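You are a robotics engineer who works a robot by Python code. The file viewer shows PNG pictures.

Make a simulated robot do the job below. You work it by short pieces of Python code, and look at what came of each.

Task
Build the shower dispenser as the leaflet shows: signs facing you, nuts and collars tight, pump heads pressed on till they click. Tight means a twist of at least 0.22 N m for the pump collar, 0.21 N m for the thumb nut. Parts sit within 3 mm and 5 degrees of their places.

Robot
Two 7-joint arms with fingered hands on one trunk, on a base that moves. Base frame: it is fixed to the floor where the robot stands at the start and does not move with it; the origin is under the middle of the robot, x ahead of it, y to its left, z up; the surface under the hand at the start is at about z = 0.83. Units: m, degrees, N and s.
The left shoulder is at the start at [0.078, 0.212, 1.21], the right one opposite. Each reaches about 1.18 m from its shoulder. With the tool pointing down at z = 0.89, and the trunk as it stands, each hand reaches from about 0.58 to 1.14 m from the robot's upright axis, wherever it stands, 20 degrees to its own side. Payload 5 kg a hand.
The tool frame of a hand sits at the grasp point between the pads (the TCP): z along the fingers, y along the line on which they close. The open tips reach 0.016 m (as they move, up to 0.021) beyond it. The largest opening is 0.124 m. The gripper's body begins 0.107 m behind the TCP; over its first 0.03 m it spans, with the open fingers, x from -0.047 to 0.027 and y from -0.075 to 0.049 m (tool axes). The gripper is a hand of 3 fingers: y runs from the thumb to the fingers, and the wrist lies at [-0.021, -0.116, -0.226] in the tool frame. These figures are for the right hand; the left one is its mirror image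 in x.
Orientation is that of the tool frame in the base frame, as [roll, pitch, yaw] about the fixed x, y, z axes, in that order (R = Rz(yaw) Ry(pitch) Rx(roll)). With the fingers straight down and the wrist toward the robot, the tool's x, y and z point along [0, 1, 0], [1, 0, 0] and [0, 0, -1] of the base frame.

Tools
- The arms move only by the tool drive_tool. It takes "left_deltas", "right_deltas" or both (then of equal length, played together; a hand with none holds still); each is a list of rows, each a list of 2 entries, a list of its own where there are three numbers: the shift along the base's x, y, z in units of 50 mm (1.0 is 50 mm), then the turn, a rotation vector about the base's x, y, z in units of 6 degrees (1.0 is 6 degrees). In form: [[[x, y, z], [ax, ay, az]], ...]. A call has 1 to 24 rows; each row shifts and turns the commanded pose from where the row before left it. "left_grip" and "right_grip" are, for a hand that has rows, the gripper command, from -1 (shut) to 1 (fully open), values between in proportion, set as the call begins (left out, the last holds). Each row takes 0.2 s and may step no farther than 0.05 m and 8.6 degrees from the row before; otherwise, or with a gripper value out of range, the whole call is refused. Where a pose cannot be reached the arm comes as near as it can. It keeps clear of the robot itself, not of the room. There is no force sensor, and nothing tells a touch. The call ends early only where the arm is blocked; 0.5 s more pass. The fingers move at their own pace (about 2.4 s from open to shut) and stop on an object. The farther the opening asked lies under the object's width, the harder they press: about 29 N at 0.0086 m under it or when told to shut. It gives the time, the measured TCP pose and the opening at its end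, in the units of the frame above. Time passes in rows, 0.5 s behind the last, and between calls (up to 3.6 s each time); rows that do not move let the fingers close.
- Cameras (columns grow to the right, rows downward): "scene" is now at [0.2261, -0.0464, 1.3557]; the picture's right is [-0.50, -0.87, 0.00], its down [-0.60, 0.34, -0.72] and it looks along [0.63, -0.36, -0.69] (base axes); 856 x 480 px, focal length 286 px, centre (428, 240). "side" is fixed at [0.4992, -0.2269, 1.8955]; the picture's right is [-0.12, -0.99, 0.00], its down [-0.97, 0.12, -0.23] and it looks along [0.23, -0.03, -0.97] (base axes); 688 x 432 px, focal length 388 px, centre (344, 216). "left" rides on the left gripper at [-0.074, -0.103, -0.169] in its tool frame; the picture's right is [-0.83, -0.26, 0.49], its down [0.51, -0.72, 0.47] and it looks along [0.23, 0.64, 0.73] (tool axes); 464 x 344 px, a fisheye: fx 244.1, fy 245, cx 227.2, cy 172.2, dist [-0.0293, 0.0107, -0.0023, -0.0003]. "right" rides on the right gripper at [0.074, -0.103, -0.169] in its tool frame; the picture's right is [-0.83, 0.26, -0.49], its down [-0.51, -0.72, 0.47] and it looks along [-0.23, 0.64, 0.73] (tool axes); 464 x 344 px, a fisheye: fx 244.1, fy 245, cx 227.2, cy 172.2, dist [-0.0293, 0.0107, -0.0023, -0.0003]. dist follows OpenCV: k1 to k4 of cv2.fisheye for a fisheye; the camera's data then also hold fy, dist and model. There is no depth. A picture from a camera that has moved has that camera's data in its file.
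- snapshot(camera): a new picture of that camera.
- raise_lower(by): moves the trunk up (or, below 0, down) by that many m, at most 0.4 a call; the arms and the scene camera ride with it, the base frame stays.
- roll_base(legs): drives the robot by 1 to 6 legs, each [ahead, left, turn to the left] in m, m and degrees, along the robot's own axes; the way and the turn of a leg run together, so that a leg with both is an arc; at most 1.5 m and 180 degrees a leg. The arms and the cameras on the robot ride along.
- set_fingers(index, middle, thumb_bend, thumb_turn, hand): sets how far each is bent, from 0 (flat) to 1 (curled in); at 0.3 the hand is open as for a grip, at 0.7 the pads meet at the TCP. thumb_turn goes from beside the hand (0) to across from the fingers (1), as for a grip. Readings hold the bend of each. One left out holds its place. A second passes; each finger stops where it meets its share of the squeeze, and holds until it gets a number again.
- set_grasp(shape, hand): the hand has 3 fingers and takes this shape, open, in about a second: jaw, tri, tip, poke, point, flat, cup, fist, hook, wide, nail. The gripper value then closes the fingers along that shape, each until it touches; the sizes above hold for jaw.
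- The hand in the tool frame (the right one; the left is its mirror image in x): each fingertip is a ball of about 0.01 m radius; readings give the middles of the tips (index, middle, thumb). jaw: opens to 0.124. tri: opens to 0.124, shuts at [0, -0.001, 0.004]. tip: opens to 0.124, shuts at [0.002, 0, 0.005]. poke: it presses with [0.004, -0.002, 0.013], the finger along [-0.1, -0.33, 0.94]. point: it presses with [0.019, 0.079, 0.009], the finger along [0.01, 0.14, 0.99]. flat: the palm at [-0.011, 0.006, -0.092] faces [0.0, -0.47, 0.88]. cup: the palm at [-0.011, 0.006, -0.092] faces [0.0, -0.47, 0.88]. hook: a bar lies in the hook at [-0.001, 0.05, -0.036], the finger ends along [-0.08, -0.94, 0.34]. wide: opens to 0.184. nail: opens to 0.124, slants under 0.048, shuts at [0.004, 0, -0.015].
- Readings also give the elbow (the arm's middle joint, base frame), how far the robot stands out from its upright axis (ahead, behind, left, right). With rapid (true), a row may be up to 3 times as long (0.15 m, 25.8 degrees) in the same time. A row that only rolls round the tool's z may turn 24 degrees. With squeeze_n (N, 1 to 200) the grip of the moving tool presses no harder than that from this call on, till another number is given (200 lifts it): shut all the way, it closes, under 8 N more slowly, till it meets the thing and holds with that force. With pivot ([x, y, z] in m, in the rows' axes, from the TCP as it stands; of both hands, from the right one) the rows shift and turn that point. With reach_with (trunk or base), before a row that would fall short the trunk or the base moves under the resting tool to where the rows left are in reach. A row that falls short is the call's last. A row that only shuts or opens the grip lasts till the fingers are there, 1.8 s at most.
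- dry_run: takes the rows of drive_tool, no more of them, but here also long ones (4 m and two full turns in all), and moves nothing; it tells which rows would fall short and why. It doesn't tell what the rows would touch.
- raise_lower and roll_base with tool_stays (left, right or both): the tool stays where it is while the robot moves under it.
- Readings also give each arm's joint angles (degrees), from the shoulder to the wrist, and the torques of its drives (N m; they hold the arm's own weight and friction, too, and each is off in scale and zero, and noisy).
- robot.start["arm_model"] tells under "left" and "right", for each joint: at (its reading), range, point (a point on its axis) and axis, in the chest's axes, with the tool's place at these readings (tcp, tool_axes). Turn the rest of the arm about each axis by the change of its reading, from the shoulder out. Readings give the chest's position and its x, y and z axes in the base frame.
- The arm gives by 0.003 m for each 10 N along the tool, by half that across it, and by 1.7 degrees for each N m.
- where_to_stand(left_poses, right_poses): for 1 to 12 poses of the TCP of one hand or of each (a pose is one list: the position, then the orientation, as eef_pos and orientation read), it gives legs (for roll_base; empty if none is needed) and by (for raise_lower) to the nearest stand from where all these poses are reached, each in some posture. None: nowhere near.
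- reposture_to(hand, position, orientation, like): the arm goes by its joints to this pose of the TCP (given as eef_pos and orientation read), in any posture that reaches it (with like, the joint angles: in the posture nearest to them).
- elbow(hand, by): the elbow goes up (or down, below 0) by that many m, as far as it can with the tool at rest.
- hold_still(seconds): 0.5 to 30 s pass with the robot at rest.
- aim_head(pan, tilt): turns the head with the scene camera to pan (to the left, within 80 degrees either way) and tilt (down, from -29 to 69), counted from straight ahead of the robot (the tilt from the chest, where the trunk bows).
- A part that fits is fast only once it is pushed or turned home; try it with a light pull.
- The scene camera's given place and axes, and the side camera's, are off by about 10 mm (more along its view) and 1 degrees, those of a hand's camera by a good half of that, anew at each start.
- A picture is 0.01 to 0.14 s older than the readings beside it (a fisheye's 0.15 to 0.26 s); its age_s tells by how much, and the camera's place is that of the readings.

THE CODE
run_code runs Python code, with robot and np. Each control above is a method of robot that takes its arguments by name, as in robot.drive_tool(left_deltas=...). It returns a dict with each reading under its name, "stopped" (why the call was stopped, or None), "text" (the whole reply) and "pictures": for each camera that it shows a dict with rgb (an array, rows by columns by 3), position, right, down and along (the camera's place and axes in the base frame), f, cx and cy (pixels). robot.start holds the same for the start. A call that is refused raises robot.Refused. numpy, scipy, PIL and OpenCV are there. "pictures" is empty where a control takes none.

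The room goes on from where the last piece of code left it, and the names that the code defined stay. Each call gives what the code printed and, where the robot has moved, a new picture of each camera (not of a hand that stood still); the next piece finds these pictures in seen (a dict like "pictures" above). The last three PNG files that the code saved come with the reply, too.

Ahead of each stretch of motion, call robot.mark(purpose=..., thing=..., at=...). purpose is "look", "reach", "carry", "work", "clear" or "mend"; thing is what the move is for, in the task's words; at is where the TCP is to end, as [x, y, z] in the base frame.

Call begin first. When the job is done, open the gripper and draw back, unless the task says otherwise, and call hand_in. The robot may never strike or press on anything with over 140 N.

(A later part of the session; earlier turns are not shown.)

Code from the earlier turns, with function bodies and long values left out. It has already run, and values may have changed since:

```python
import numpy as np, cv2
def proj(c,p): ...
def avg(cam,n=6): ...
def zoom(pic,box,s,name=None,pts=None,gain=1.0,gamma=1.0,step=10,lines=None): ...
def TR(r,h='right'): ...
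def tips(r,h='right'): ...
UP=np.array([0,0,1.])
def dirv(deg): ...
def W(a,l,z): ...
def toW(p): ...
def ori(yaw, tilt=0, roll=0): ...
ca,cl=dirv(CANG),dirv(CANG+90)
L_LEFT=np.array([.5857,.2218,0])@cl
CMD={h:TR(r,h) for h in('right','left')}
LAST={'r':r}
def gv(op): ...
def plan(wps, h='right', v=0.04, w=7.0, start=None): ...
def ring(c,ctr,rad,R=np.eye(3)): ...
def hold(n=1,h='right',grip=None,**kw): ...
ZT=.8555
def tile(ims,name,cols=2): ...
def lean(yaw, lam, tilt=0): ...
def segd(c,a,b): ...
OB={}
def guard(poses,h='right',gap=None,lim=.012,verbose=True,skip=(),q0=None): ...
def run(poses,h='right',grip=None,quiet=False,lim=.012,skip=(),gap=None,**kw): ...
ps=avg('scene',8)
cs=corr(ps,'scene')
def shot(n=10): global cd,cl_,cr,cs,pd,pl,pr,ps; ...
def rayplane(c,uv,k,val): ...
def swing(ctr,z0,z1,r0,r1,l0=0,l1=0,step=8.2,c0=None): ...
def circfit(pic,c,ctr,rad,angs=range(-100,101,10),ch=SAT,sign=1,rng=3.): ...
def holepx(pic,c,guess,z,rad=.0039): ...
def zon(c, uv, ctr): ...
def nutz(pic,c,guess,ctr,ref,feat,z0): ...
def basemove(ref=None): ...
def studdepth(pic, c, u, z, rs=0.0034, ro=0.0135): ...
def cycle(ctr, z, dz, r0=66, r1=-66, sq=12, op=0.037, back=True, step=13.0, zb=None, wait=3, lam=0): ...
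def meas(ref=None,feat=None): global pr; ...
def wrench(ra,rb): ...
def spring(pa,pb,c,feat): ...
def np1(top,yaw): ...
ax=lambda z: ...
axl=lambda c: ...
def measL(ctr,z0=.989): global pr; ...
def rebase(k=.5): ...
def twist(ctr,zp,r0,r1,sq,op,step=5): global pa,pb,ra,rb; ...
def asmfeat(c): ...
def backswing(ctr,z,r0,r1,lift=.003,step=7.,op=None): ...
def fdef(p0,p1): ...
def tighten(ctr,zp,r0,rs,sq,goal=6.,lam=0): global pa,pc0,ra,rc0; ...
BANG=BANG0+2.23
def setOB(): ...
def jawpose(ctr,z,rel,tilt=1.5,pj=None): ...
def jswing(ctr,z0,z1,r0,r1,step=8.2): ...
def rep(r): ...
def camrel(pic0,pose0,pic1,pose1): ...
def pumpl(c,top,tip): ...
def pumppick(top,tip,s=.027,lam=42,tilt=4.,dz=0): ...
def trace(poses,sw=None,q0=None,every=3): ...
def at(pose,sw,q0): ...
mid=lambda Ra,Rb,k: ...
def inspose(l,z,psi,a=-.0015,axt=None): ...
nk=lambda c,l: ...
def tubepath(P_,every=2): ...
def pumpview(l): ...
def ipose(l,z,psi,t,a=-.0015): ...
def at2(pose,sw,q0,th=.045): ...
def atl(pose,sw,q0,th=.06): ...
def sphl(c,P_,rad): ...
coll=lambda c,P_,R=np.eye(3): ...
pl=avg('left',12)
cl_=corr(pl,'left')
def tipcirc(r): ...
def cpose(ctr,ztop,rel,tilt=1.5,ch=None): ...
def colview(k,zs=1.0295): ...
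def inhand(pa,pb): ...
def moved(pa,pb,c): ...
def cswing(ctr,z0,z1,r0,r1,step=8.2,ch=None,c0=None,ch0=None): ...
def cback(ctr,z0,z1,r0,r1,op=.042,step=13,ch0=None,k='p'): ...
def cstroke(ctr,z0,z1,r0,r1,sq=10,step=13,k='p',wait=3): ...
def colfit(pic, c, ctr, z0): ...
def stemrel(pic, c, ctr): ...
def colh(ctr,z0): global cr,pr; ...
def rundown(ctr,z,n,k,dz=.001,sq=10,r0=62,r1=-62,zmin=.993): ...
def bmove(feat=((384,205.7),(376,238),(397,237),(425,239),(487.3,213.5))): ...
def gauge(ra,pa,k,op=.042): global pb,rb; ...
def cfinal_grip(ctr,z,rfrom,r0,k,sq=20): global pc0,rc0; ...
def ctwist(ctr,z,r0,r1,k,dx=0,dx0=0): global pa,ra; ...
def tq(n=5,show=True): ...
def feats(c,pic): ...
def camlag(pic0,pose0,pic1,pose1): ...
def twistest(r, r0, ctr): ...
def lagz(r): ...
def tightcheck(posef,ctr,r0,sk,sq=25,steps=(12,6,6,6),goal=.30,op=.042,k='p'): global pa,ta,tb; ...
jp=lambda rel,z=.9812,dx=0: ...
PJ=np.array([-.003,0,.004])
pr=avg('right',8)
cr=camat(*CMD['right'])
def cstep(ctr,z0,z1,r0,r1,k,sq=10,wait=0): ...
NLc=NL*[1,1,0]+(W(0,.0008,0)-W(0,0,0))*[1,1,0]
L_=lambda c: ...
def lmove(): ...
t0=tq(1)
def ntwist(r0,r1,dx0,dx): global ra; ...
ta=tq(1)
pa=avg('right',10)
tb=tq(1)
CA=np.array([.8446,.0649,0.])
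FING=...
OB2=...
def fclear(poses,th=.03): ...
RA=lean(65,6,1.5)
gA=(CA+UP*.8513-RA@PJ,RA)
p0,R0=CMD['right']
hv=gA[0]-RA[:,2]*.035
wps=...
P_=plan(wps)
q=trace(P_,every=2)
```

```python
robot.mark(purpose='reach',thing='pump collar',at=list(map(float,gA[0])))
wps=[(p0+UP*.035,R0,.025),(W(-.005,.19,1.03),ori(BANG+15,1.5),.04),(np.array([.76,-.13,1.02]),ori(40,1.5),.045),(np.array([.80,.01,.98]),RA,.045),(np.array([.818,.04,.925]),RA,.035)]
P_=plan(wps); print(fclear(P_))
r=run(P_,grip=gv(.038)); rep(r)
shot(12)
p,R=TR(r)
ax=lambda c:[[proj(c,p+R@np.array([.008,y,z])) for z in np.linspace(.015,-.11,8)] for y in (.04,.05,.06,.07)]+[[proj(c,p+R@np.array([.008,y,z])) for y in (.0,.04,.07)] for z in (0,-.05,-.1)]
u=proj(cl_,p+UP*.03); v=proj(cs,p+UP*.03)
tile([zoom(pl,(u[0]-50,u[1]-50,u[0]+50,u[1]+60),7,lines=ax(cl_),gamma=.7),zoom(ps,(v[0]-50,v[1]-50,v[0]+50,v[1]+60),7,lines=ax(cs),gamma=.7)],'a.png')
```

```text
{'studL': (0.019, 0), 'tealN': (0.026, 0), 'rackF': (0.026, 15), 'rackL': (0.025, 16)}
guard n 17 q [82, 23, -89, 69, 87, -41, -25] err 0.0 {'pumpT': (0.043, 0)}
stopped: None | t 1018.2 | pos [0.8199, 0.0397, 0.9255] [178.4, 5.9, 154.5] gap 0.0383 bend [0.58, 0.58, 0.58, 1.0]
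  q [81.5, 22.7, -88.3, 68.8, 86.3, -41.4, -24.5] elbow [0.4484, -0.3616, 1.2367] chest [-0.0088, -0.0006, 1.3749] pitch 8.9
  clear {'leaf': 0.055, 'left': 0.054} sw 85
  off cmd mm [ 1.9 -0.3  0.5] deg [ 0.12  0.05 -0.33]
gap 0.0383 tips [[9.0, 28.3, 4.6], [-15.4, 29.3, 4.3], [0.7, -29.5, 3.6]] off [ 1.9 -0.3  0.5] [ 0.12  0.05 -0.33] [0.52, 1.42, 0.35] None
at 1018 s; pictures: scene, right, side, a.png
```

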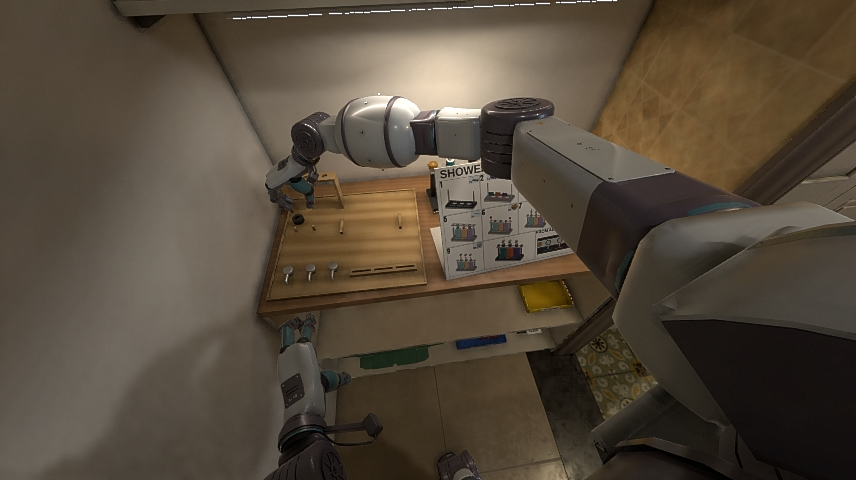

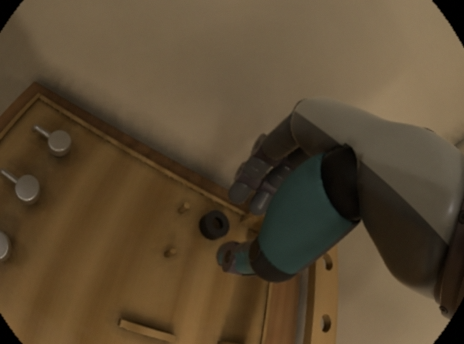

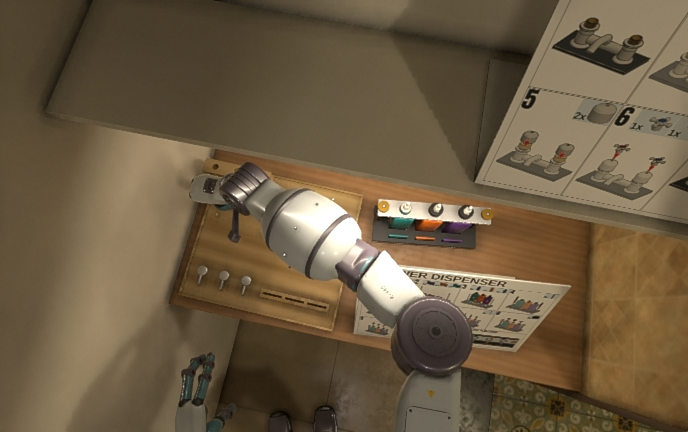

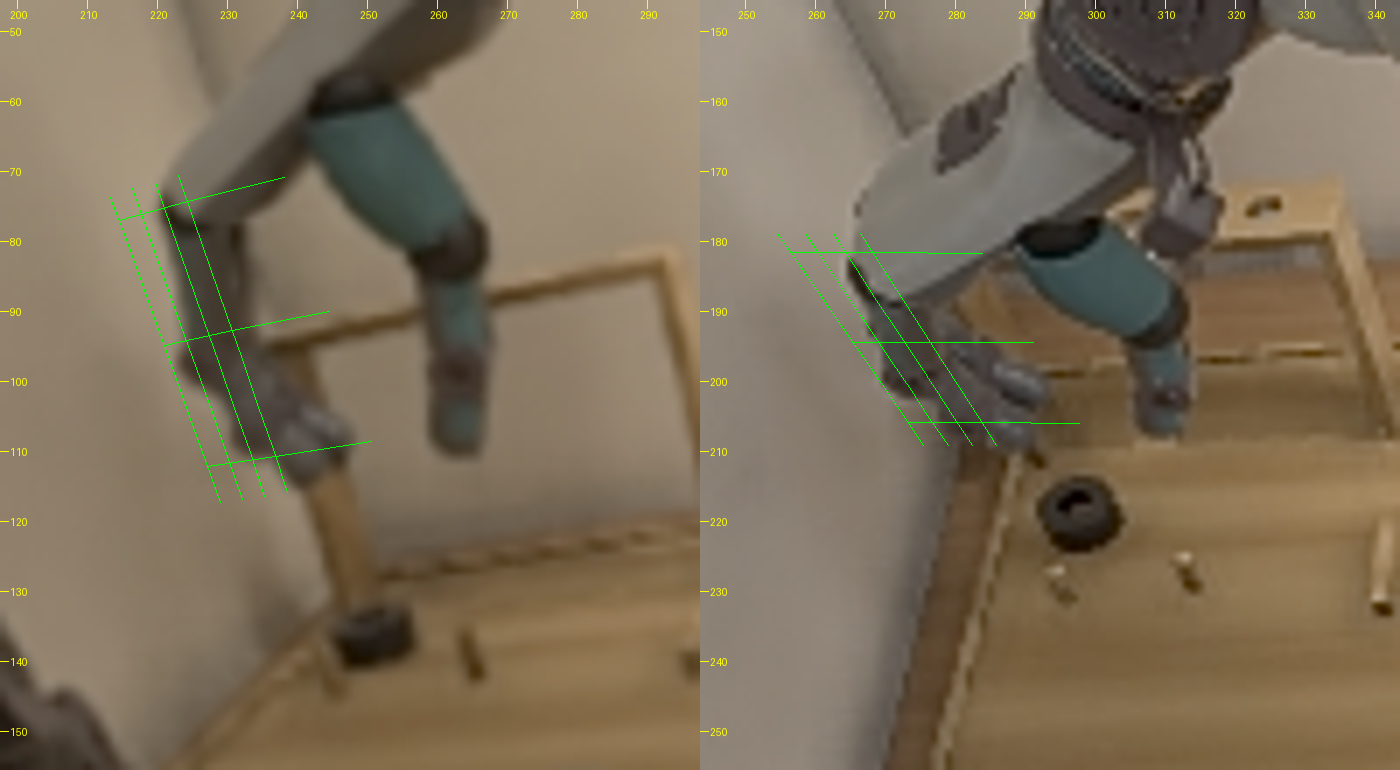

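```python
u=proj(cr,CA+UP*.8535)
def lline(c,l,z,a0=.6,a1=.8): return [proj(c,ca*a+cl*l+UP*z) for a in np.linspace(a0,a1,12)]
print(CA@ca,CA@cl,ZT)
L_=coll(cr,CA+UP*.8535)+[lline(cr,L_LEFT,.833,.62,.82),lline(cr,.357,.839,.62,.82)]
tile([zoom(pr,(150,150,260,260),7,lines=L_,gamma=.55),zoom(pr,(150,150,260,260),7,gamma=.55)],'a.png')
```

```text
0.7815066480240674 0.3268157418090297 0.8555
at 1018 s; pictures: a.png
```

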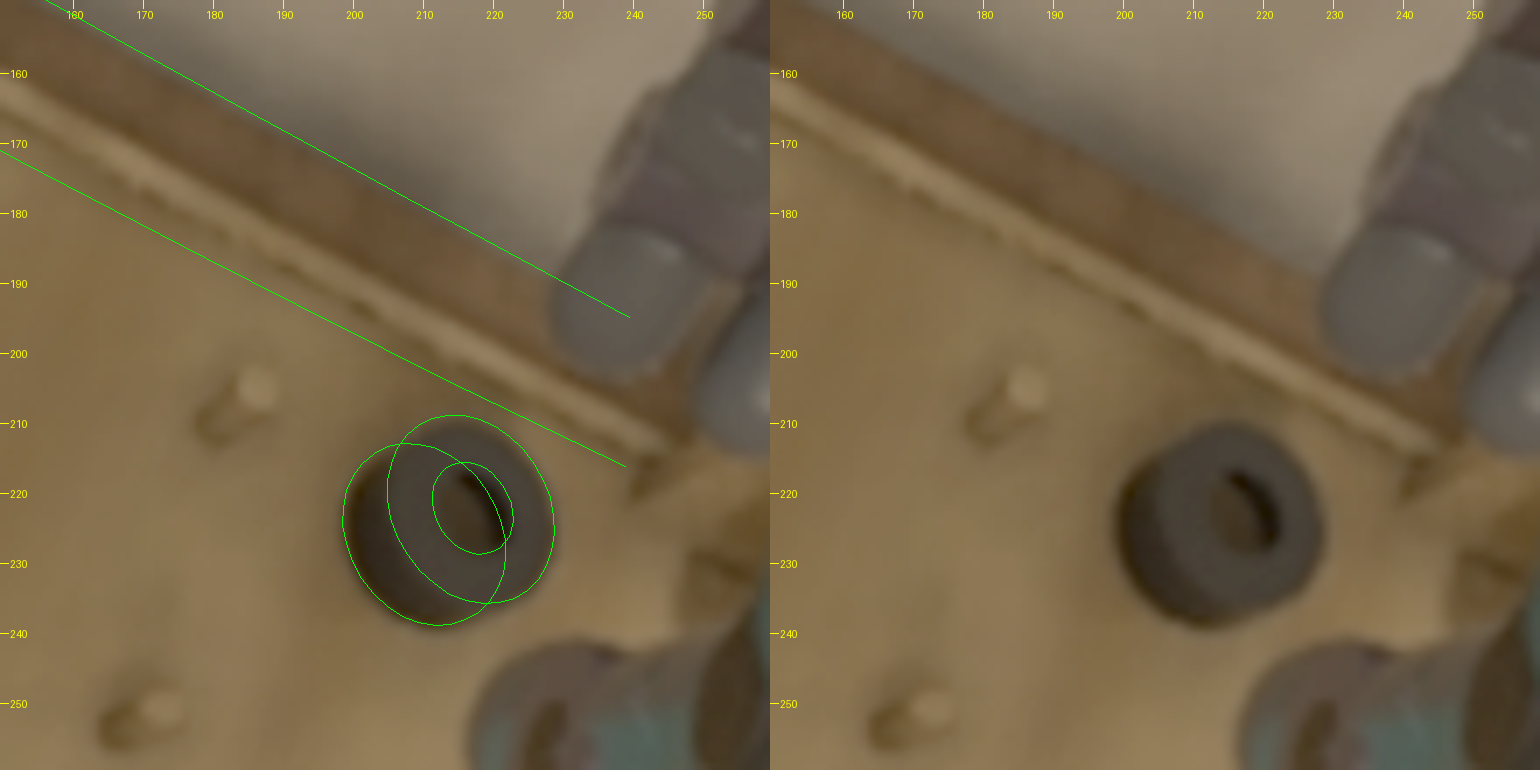

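```python
CA=CA-dirv(65)*.0008
RA=lean(65,4.5,3.5); PJA=np.array([-.003,.0158,.0045]); gA=(CA+UP*.8517-RA@PJA,RA)
FING0=list(FING)
FING=[((.008,.043,.004),.011),((-.016,.043,.004),.011),((0,-.043,.003),.011),((.008,.064,-.04),.011),((-.016,.064,-.04),.011),((.008,.04,-.095),.012),((-.018,.04,-.095),.014),((0,-.05,-.028),.013)]
P_=plan([(gA[0]+UP*.035-ca*.005,RA,.02),(gA[0]+UP*.014,RA,.012)])
print(fclear(P_),fclear([gA]),at2(gA,None,LAST['r']['right_joint angles']))
r=run(P_,grip=gv(.066),lim=.008); rep(r); print(tips(r).round(4))
shot(12); p,R=TR(r)
u=proj(cl_,p+UP*.03)
tile([zoom(pr,(170,150,290,290),5.5,lines=coll(cr,CA+UP*.8535),gamma=.55),zoom(pl,(u[0]-50,u[1]-50,u[0]+50,u[1]+60),7,lines=ax(cl_),gamma=.7)],'a.png')
```

```text
{'rackF': (0.016, 5), 'rackL': (0.011, 5), 'left': (0.011, 5), 'peg2': (0.018, 3), 'peg1': (0.029, 5)} {'rackF': (0.017, 0), 'rackL': (0.011, 0), 'peg1': (0.029, 0), 'peg2': (0.02, 0), 'left': (0.011, 0)} [ 76  18 -86  58  92 -38 -36] e0 {'leaf': 0.021, 'left': 0.041, 'rackF': 0.014, 'rackB': 0.044, 'rackR': 0.044, 'rackL': 0.025}
guard n 6 q [77, 18, -86, 59, 91, -39, -34] err 0.0 {'leaf': (0.026, 5), 'left': (0.041, 3), 'rackF': (0.016, 5), 'rackL': (0.025, 5)}
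stopped: None | t 1019.7 | pos [0.8345, 0.0513, 0.8694] [176.4, 4.5, 154.3] gap 0.0633 bend [0.49, 0.49, 0.5, 1.0]
  q [76.2, 18.3, -84.9, 59.2, 90.5, -39.3, -34.3] elbow [0.4429, -0.3271, 1.1981] chest [-0.0086, -0.0006, 1.3749] pitch 8.9
  clear {'leaf': 0.025, 'left': 0.041, 'top': 0.074} sw 81
  off cmd mm [0.  0.2 0.4] deg [ 0.08 -0.05 -0.42]
gap 0.0633 tips [[9.6, 41.8, 5.0], [-15.2, 42.0, 4.8], [0.5, -44.2, 4.5]] off [0.  0.2 0.4] [ 0.08 -0.05 -0.42] [0.78, 1.33, 0.42] None
[[0.8443 0.0932 0.8663]
 [0.8666 0.0827 0.8684]
 [0.8156 0.0118 0.8621]]
at 1020 s; pictures: scene, right, side, a.png
```

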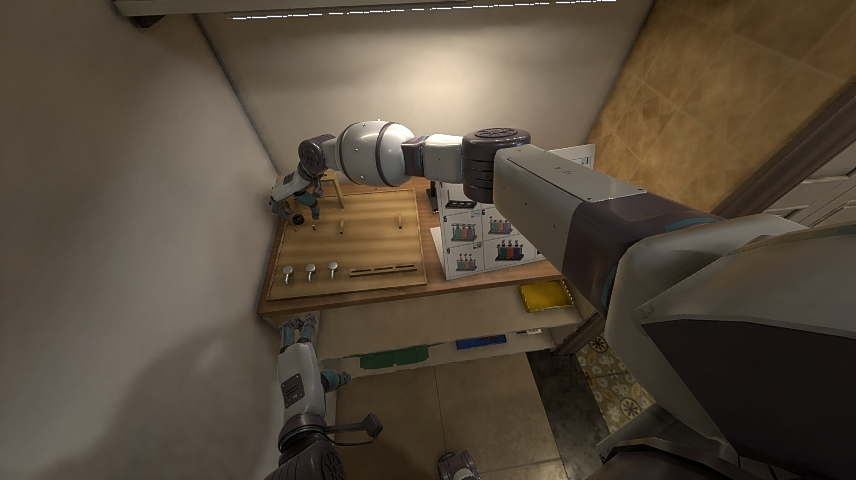

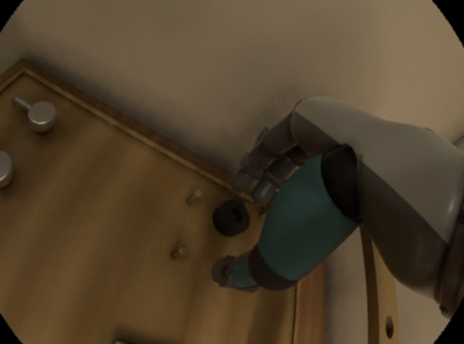

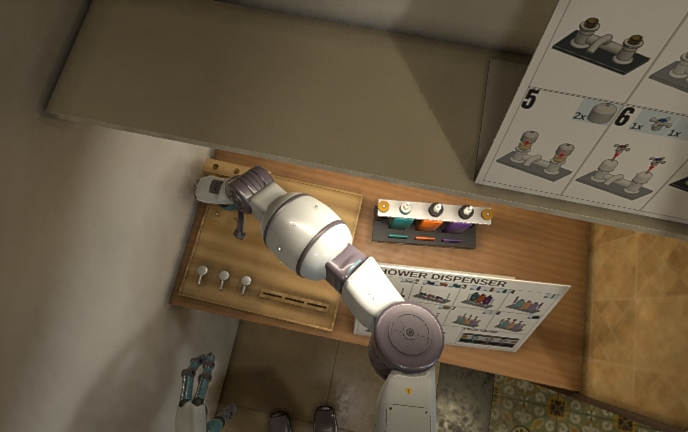

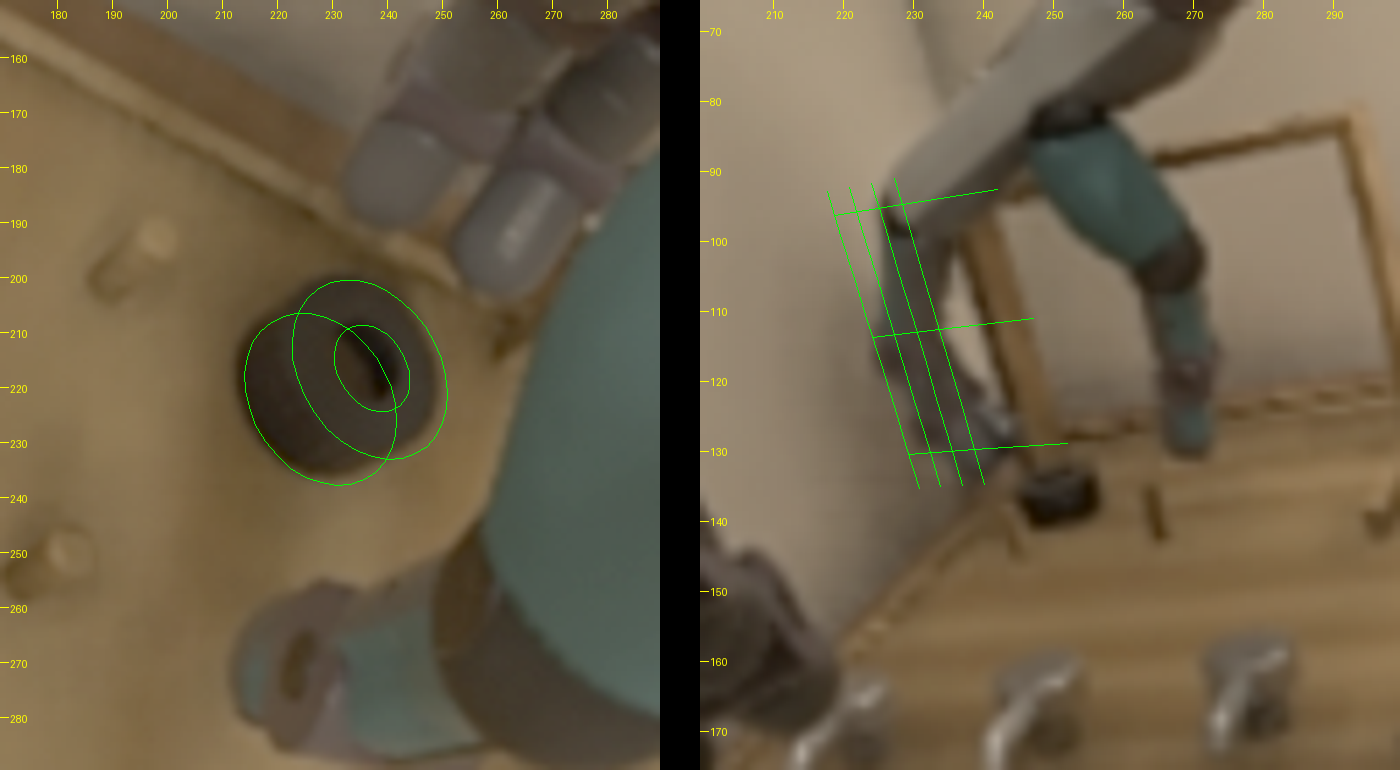

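```python
CA=CA+dirv(155)*.0016+dirv(65)*.0004
RA=lean(65,4.5,1.8); PJA=np.array([-.003,.0155,.0045]); gA=(CA+UP*.8513-RA@PJA,RA)
t_=np.array(LAST['r']['right_fingertips']); print((gA[0]+t_@RA.T).round(4),fclear([gA]))
r=run(plan([(gA[0],RA,.006)]),lim=.008); rep(r); print(tips(r).round(4))
r=hold(1,grip=-1,squeeze_n=10,quiet=True); rep(r); print(tips(r).round(4),tipcirc(r))
shot(12); p,R=TR(r); c_,rad=tipcirc(r); Pc=p+R@np.r_[c_,.004]; Pc[2]=.8535
u=proj(cl_,p+UP*.03)
tile([zoom(pr,(170,150,290,290),5.5,lines=coll(cr,Pc),gamma=.55),zoom(pl,(u[0]-50,u[1]-50,u[0]+50,u[1]+60),7,gamma=.7)],'a.png')
```

```text
[[0.8428 0.0944 0.8506]
 [0.8652 0.0841 0.8528]
 [0.8146 0.0126 0.8492]] {'rackF': (0.019, 0), 'rackL': (0.013, 0), 'peg1': (0.028, 0), 'peg2': (0.018, 0), 'left': (0.008, 0)}
guard n 4 q [76, 17, -86, 57, 90, -40, -34] err 0.0 {'leaf': (0.025, 0), 'left': (0.038, 3), 'rackF': (0.015, 1), 'rackL': (0.024, 2)}
stopped: None | t 1020.9 | pos [0.8331, 0.0519, 0.8553] [178.4, 4.4, 154.7] gap 0.0635 bend [0.49, 0.49, 0.5, 1.0]
  q [76.3, 17.0, -86.4, 57.2, 90.5, -39.8, -34.2] elbow [0.4441, -0.3154, 1.1976] chest [-0.0091, -0.0006, 1.3752] pitch 8.8
  clear {'leaf': 0.029, 'left': 0.039, 'top': 0.062} sw 83
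  off cmd mm [-0.2 -0.6  0.2] deg [-0.14  0.18 -0.17]
gap 0.0635 tips [[9.6, 41.8, 5.0], [-15.2, 42.0, 4.8], [0.5, -44.2, 4.5]] off [-0.2 -0.6  0.2] [-0.14  0.18 -0.17] [0.66, 1.14, 0.45] None
[[0.8426 0.0938 0.8507]
 [0.8651 0.0834 0.8529]
 [0.8142 0.0121 0.8495]]
gap 0.0268 tips [[9.0, 22.4, 4.0], [-14.8, 19.7, 4.6], [0.4, -23.1, 2.7]] off [-0.1 -0.8  0.2] [-0.14  0.18 -0.17] [0.79, 1.4, 0.3] None
[[0.8349 0.0758 0.8512]
 [0.8553 0.0632 0.8524]
 [0.8232 0.031  0.8519]] (array([-0.0006,  0.0006]), np.float64(0.02376948036804358))
at 1023 s; pictures: scene, right, side, a.png
```

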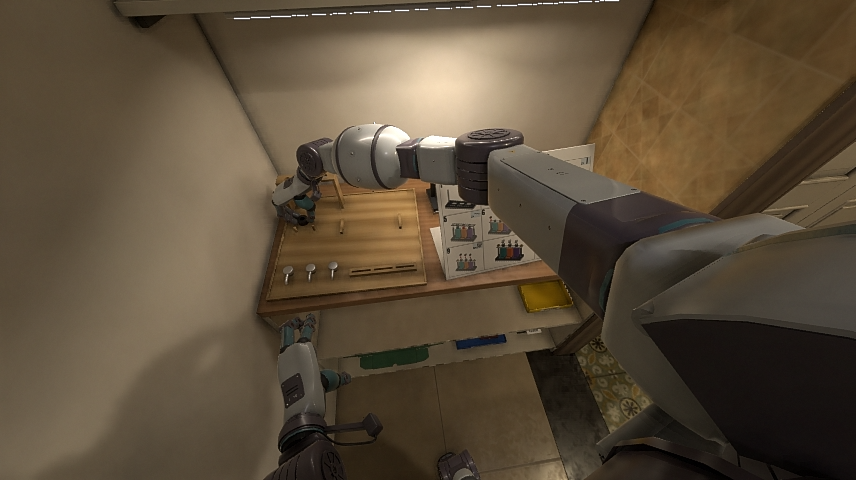

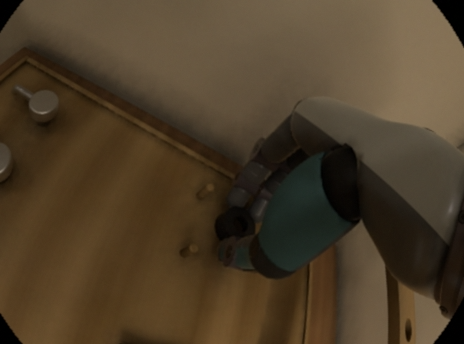

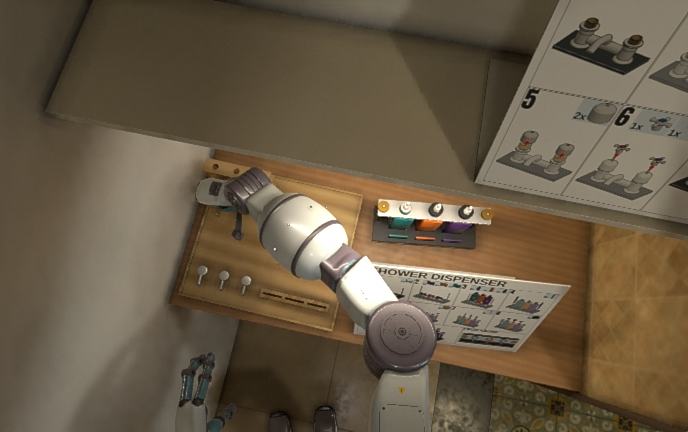

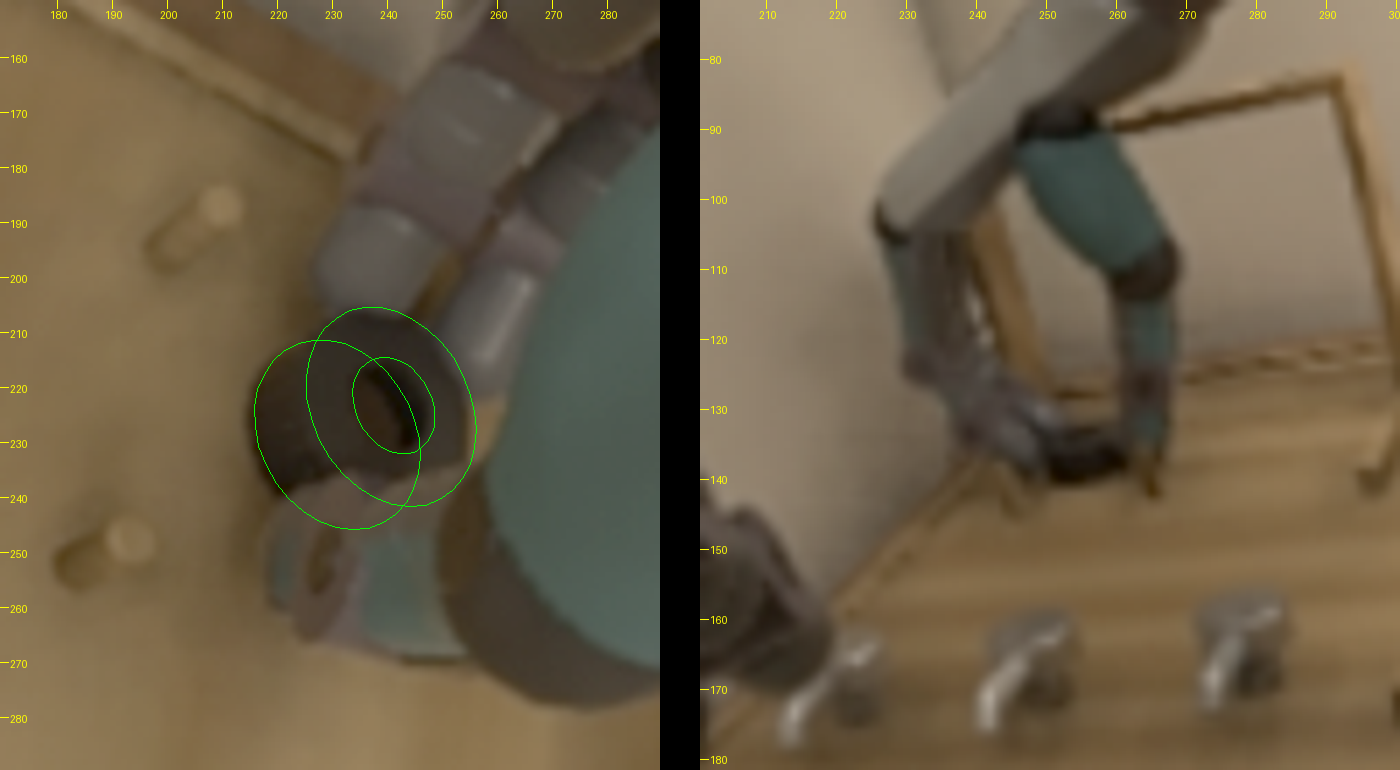

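```python
FING=FING0
p,R=TR(LAST['r']); CH=np.array([0.0,0.0,.0016]); print(R.T@(Pc-p))
def cposeL(ctr,ztop,rel,lam=4.5,tilt=1.8,ch=None):
    R=lean(BANG+rel,lam,tilt); return np.array([ctr[0],ctr[1],ztop])-R@(CH if ch is None else ch),R
ct=W(-.0014,.0728,0)
g=cposeL(ct,1.050,56)
robot.mark(purpose='carry',thing='pump collar',at=list(map(float,cposeL(ct,1.0005,56)[0])))
p0,R0=CMD['right']
wps=[(p0+UP*.035-ca*.003,R0,.015),(np.array([.812,.035,.935]),R0,.03),(np.array([.785,-.02,.99]),lean(60,4.5,1.8),.04),(np.array([.745,-.18,1.04]),lean(50,4.5,1.8),.045),(W(-.015,.17,1.058),g[1],.04),(g[0]+UP*.004+(W(0,.02,0)-W(0,0,0)),g[1],.025),(g[0],g[1],.012)]
P_=plan(wps); print(fclear(P_))
r=run(P_); rep(r)
shot(12); p,R=TR(r); Pc=p+R@CH; print('collar top',toW(Pc).round(4))
L_=lambda c:coll(c,Pc)+[ring(c,ct+UP*1.0295,.0035),ring(c,ct+UP*1.012,.007),ring(c,ct+UP*.992,.012)]
u=proj(cs,ct+UP*1.03); v=proj(cl_,ct+UP*1.03)
tile([zoom(pr,(190,190,280,280),7,lines=L_(cr),gamma=.65),zoom(pr,(190,190,280,280),7,gamma=.65),zoom(ps,(u[0]-22,u[1]-22,u[0]+22,u[1]+22),14,lines=L_(cs),gamma=.7),zoom(pl,(v[0]-22,v[1]-22,v[0]+22,v[1]+22),14,lines=L_(cl_),gamma=.8)],'a.png')
```

```text
[-0.0007  0.0007  0.0019]
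{'rackF': (0.017, 1), 'rackL': (0.013, 0), 'peg1': (0.021, 1), 'peg2': (0.018, 1), 'left': (0.016, 1), 'pumpT': (0.011, 16)}
guard n 20 q [85, 67, -84, 90, 98, -47, -29] err 0.0 {'leaf': (0.03, 0), 'shelf': (0.038, 15), 'left': (0.038, 1), 'rackF': (0.016, 0), 'rackL': (0.025, 0)}
stopped: None | t 1027.4 | pos [0.7297, -0.4089, 1.0519] [178.5, 4.7, 133.9] gap 0.025 bend [0.63, 0.64, 0.62, 1.0]
  q [85.8, 66.8, -84.0, 90.1, 97.7, -46.8, -27.9] elbow [0.2304, -0.6369, 1.3245] chest [-0.0085, -0.0007, 1.3748] pitch 8.9
  clear {'shelf': 0.041, 'back': 0.095, 'right': 0.09} sw 91
  off cmd mm [0.5 0.6 0.3] deg [-0.36  0.08 -0.41]
gap 0.025 tips [[9.0, 22.4, 4.0], [-16.2, 19.4, 4.2], [-0.4, -23.3, 4.0]] off [0.5 0.6 0.3] [-0.36  0.08 -0.41] [0.74, 1.39, 0.35] None
collar top [-0.001   0.0735  1.0503]
at 1027 s; pictures: scene, right, side, a.png
```

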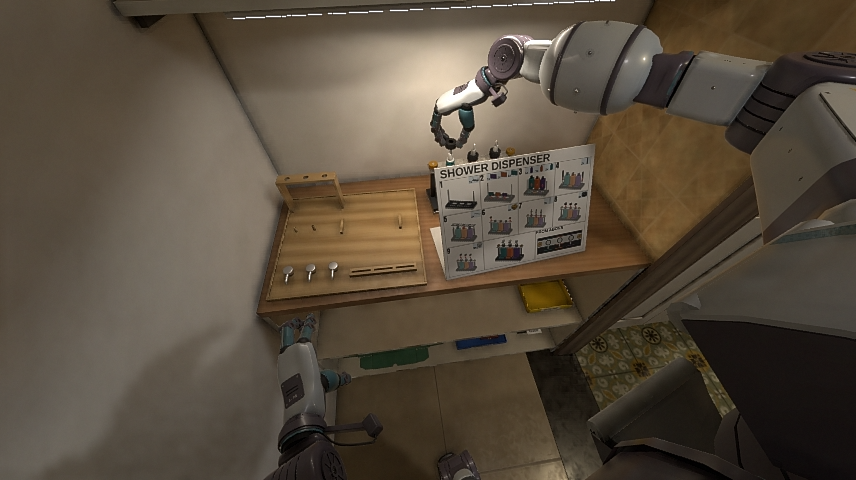

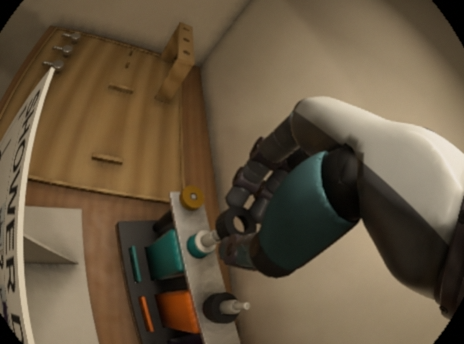

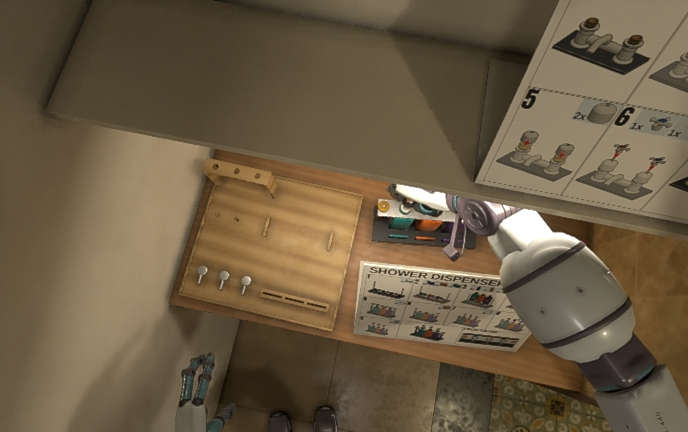

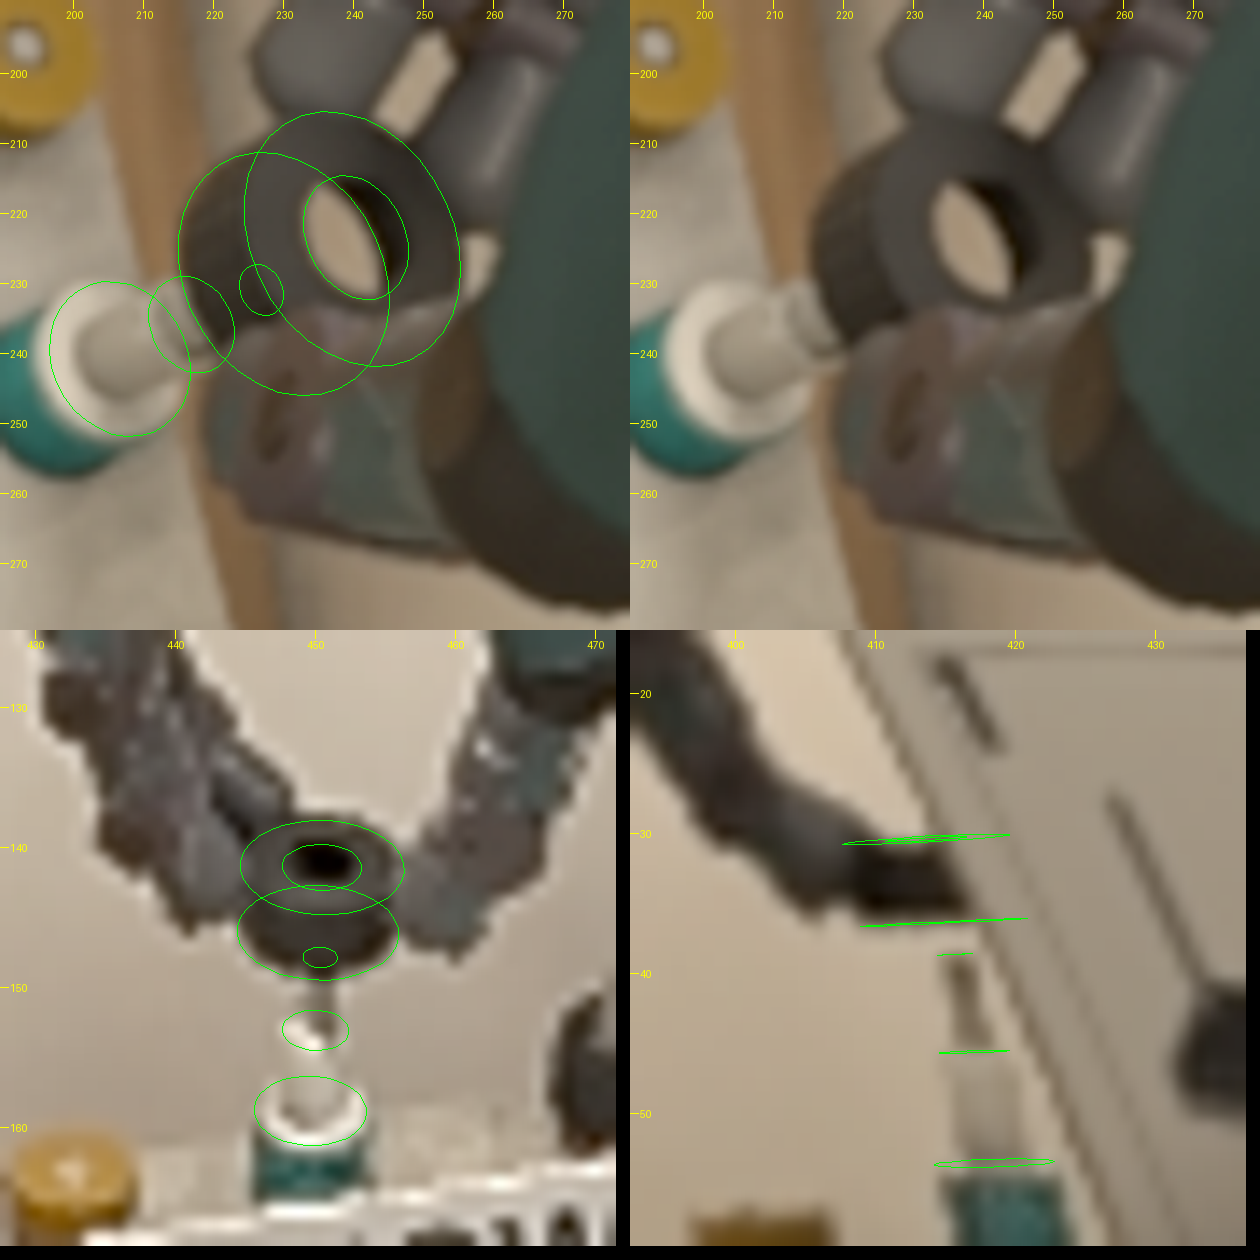

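```python
ct=W(-.0016,.0724,0)
r=run(plan([(*cposeL(ct,1.024,56),.012),(*cposeL(ct,1.008,56),.005)]),lim=.008,skip=('pumpT',)); rep(r)
def tview():
    global Pc
    shot(12); p,R=TR(LAST['r']); Pc=p+R@CH; print('collar top',toW(Pc).round(4))
    L_=lambda c:coll(c,Pc)+[ring(c,ct+UP*1.0295,.0035),ring(c,ct+UP*1.012,.007)]
    u=proj(cs,ct+UP*1.01); v=proj(cl_,ct+UP*1.01)
    tile([zoom(pr,(190,190,280,280),7,lines=L_(cr),gamma=.65),zoom(pr,(190,190,280,280),7,gamma=.65),zoom(ps,(u[0]-22,u[1]-22,u[0]+22,u[1]+22),14,gamma=.7),zoom(pl,(v[0]-22,v[1]-22,v[0]+22,v[1]+22),14,gamma=.8)],'a.png')
tview(); print(bmove(),lmove())
```

```text
guard n 7 q [83, 66, -85, 89, 98, -43, -30] err 0.0 {'pumpO': (0.034, 6)}
stopped: None | t 1029.1 | pos [0.7295, -0.4105, 1.0102] [178.5, 4.7, 133.9] gap 0.025 bend [0.63, 0.64, 0.62, 1.0]
  q [82.3, 66.0, -84.0, 88.7, 97.2, -43.6, -29.4] elbow [0.2293, -0.636, 1.3098] chest [-0.0085, -0.0007, 1.3748] pitch 8.9
  clear {'leaf': 0.07, 'shelf': 0.072, 'back': 0.094, 'right': 0.093} sw 92
  off cmd mm [ 0.6 -0.7  0.6] deg [-0.36  0.08 -0.41]
gap 0.025 tips [[9.0, 22.4, 4.0], [-16.2, 19.4, 4.2], [-0.4, -23.3, 4.0]] off [ 0.6 -0.7  0.6] [-0.36  0.08 -0.41] [0.63, 1.38, 0.39] None
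collar top [-0.0009  0.0719  1.0086]
[None, [0.21, 0.21], [-0.28, 0.01], [0.29, 0.01], None] [[0.0, -0.1], [0.25, 0.01], [-0.07, -0.16]]
at 1029 s; pictures: scene, right, side, a.png
```

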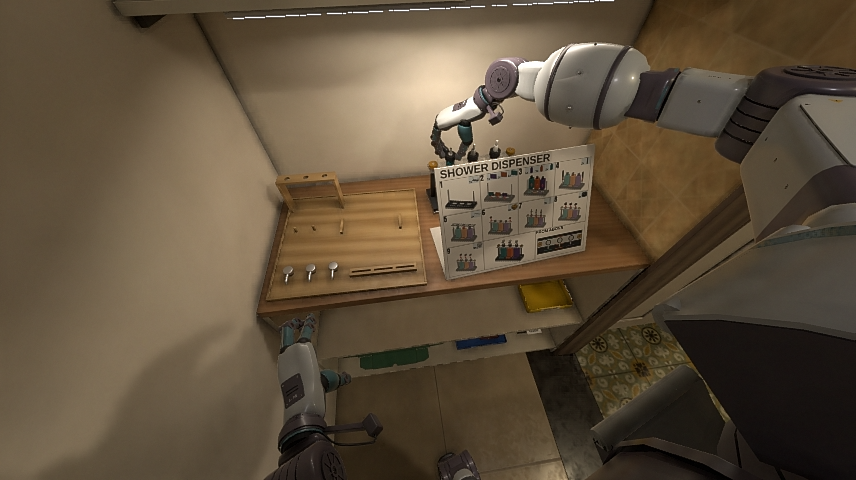

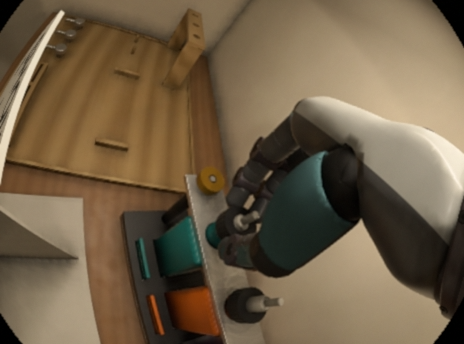

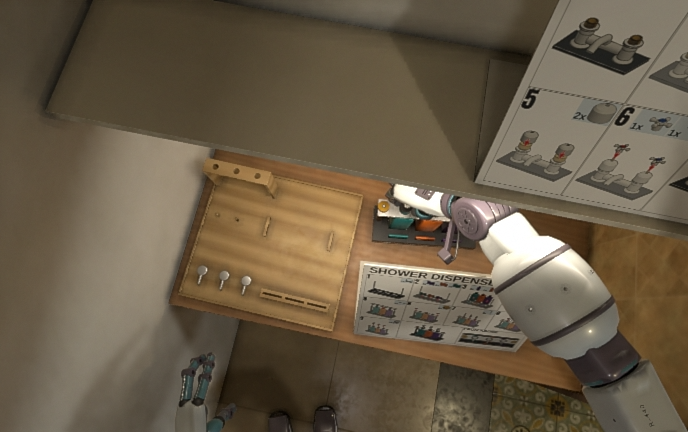

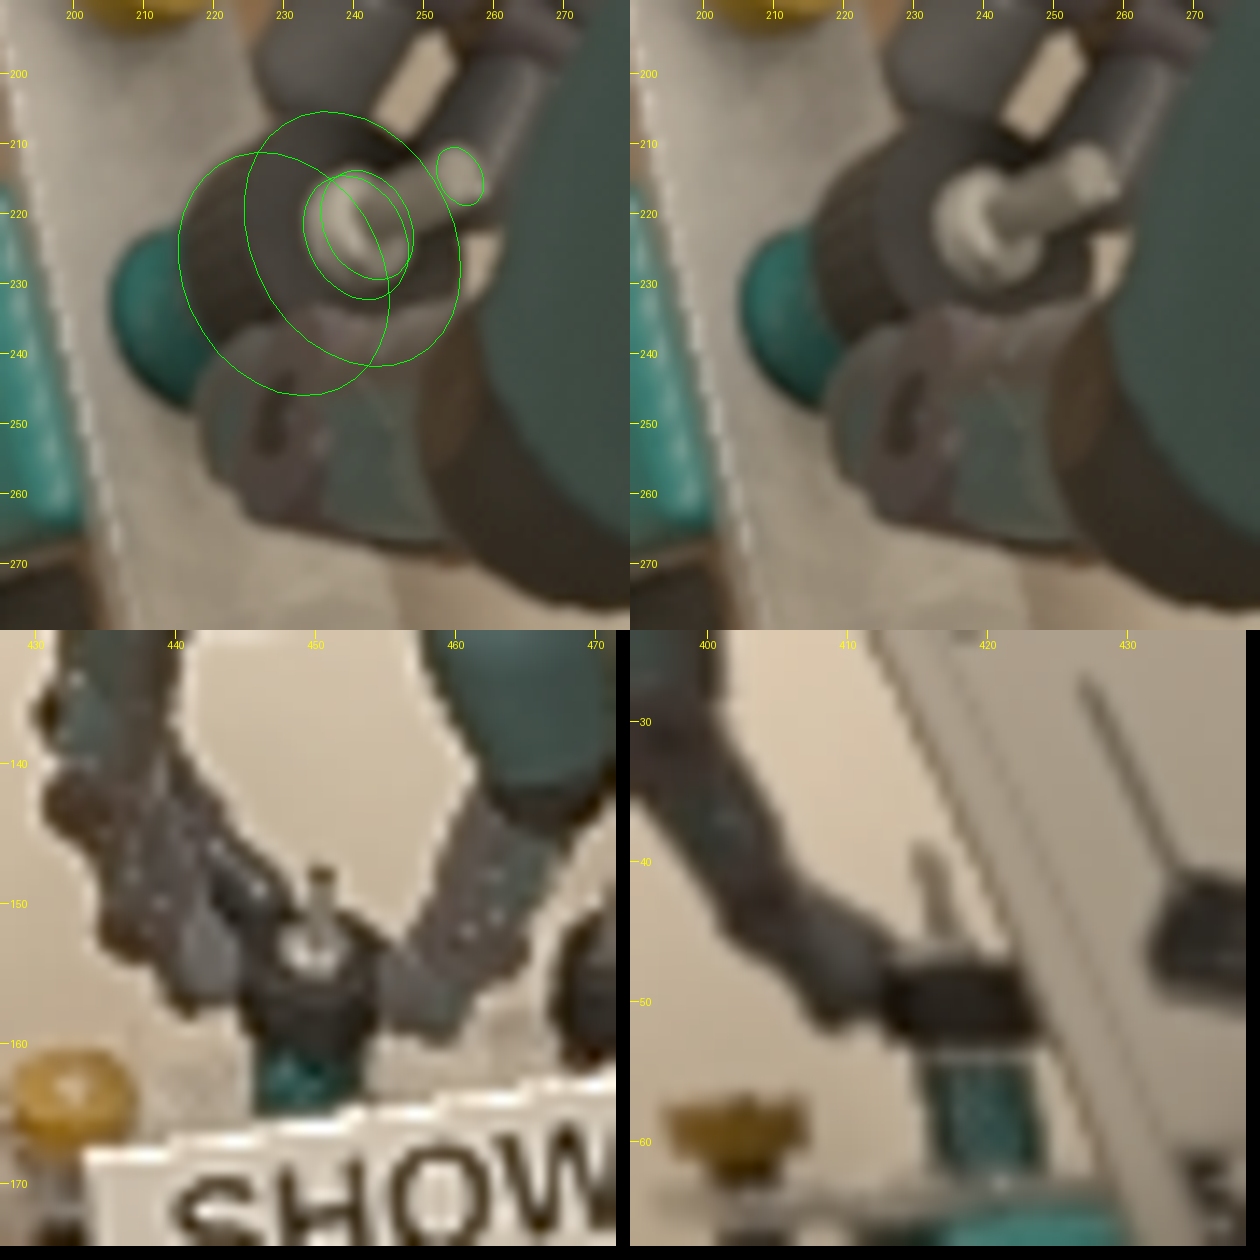

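```python
r=run(plan([(*cposeL(ct,1.0003,56),.004)]),lim=.008,skip=('pumpT',),quiet=True); rep(r)
robot.mark(purpose='work',thing='pump collar',at=list(map(float,cposeL(ct,.9995,-58)[0])))
n=15; w=np.ones(n); w[0]=w[-1]=.5; s=np.cumsum(w)/w.sum()
P_=[cposeL(ct,1.0003-.0008*k,56-114*k) for k in s]
r=run(P_,lim=.008,skip=('pumpT',)); rep(r); print(tipcirc(r),lmove())
tview()
```

```text
gap 0.0247 tips [[8.0, 23.4, 4.5], [-14.9, 19.4, 4.3], [-0.2, -23.9, 2.5]] off [ 0.6 -1.5  4.7] [-0.15 -0.14 -0.39] [0.4, 1.06, 0.37] None
guard n 15 q [82, 50, -83, 92, 44, -101, 108] err 0.0 {'pumpO': (0.033, 0)}
stopped: None | t 1033.6 | pos [0.73, -0.4102, 1.005] [178.4, 4.1, 20.1] gap 0.0265 bend [0.62, 0.63, 0.61, 1.0]
  q [80.9, 50.4, -82.1, 91.4, 43.5, -101.3, 107.4] elbow [0.3257, -0.5596, 1.2744] chest [-0.0099, 0.0006, 1.3758] pitch 8.6
  clear {'leaf': 0.077, 'shelf': 0.081, 'back': 0.087} sw 87
  off cmd mm [ 0.9 -0.4  3.9] deg [ 0.33 -0.3  -0.2 ]
gap 0.0265 tips [[8.1, 21.7, 4.8], [-14.9, 19.4, 4.3], [0.2, -24.5, 3.2]] off [ 0.9 -0.4  3.9] [ 0.33 -0.3  -0.2 ] [-0.32, 0.1, 0.31] None
(array([-0.0013, -0.0005]), np.float64(0.024078265330374302)) [[0.24, -0.14], [0.22, -0.14], [0.13, -0.29]]
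collar top [-0.0006  0.0722  1.0034]
at 1034 s; pictures: scene, right, side, a.png
```

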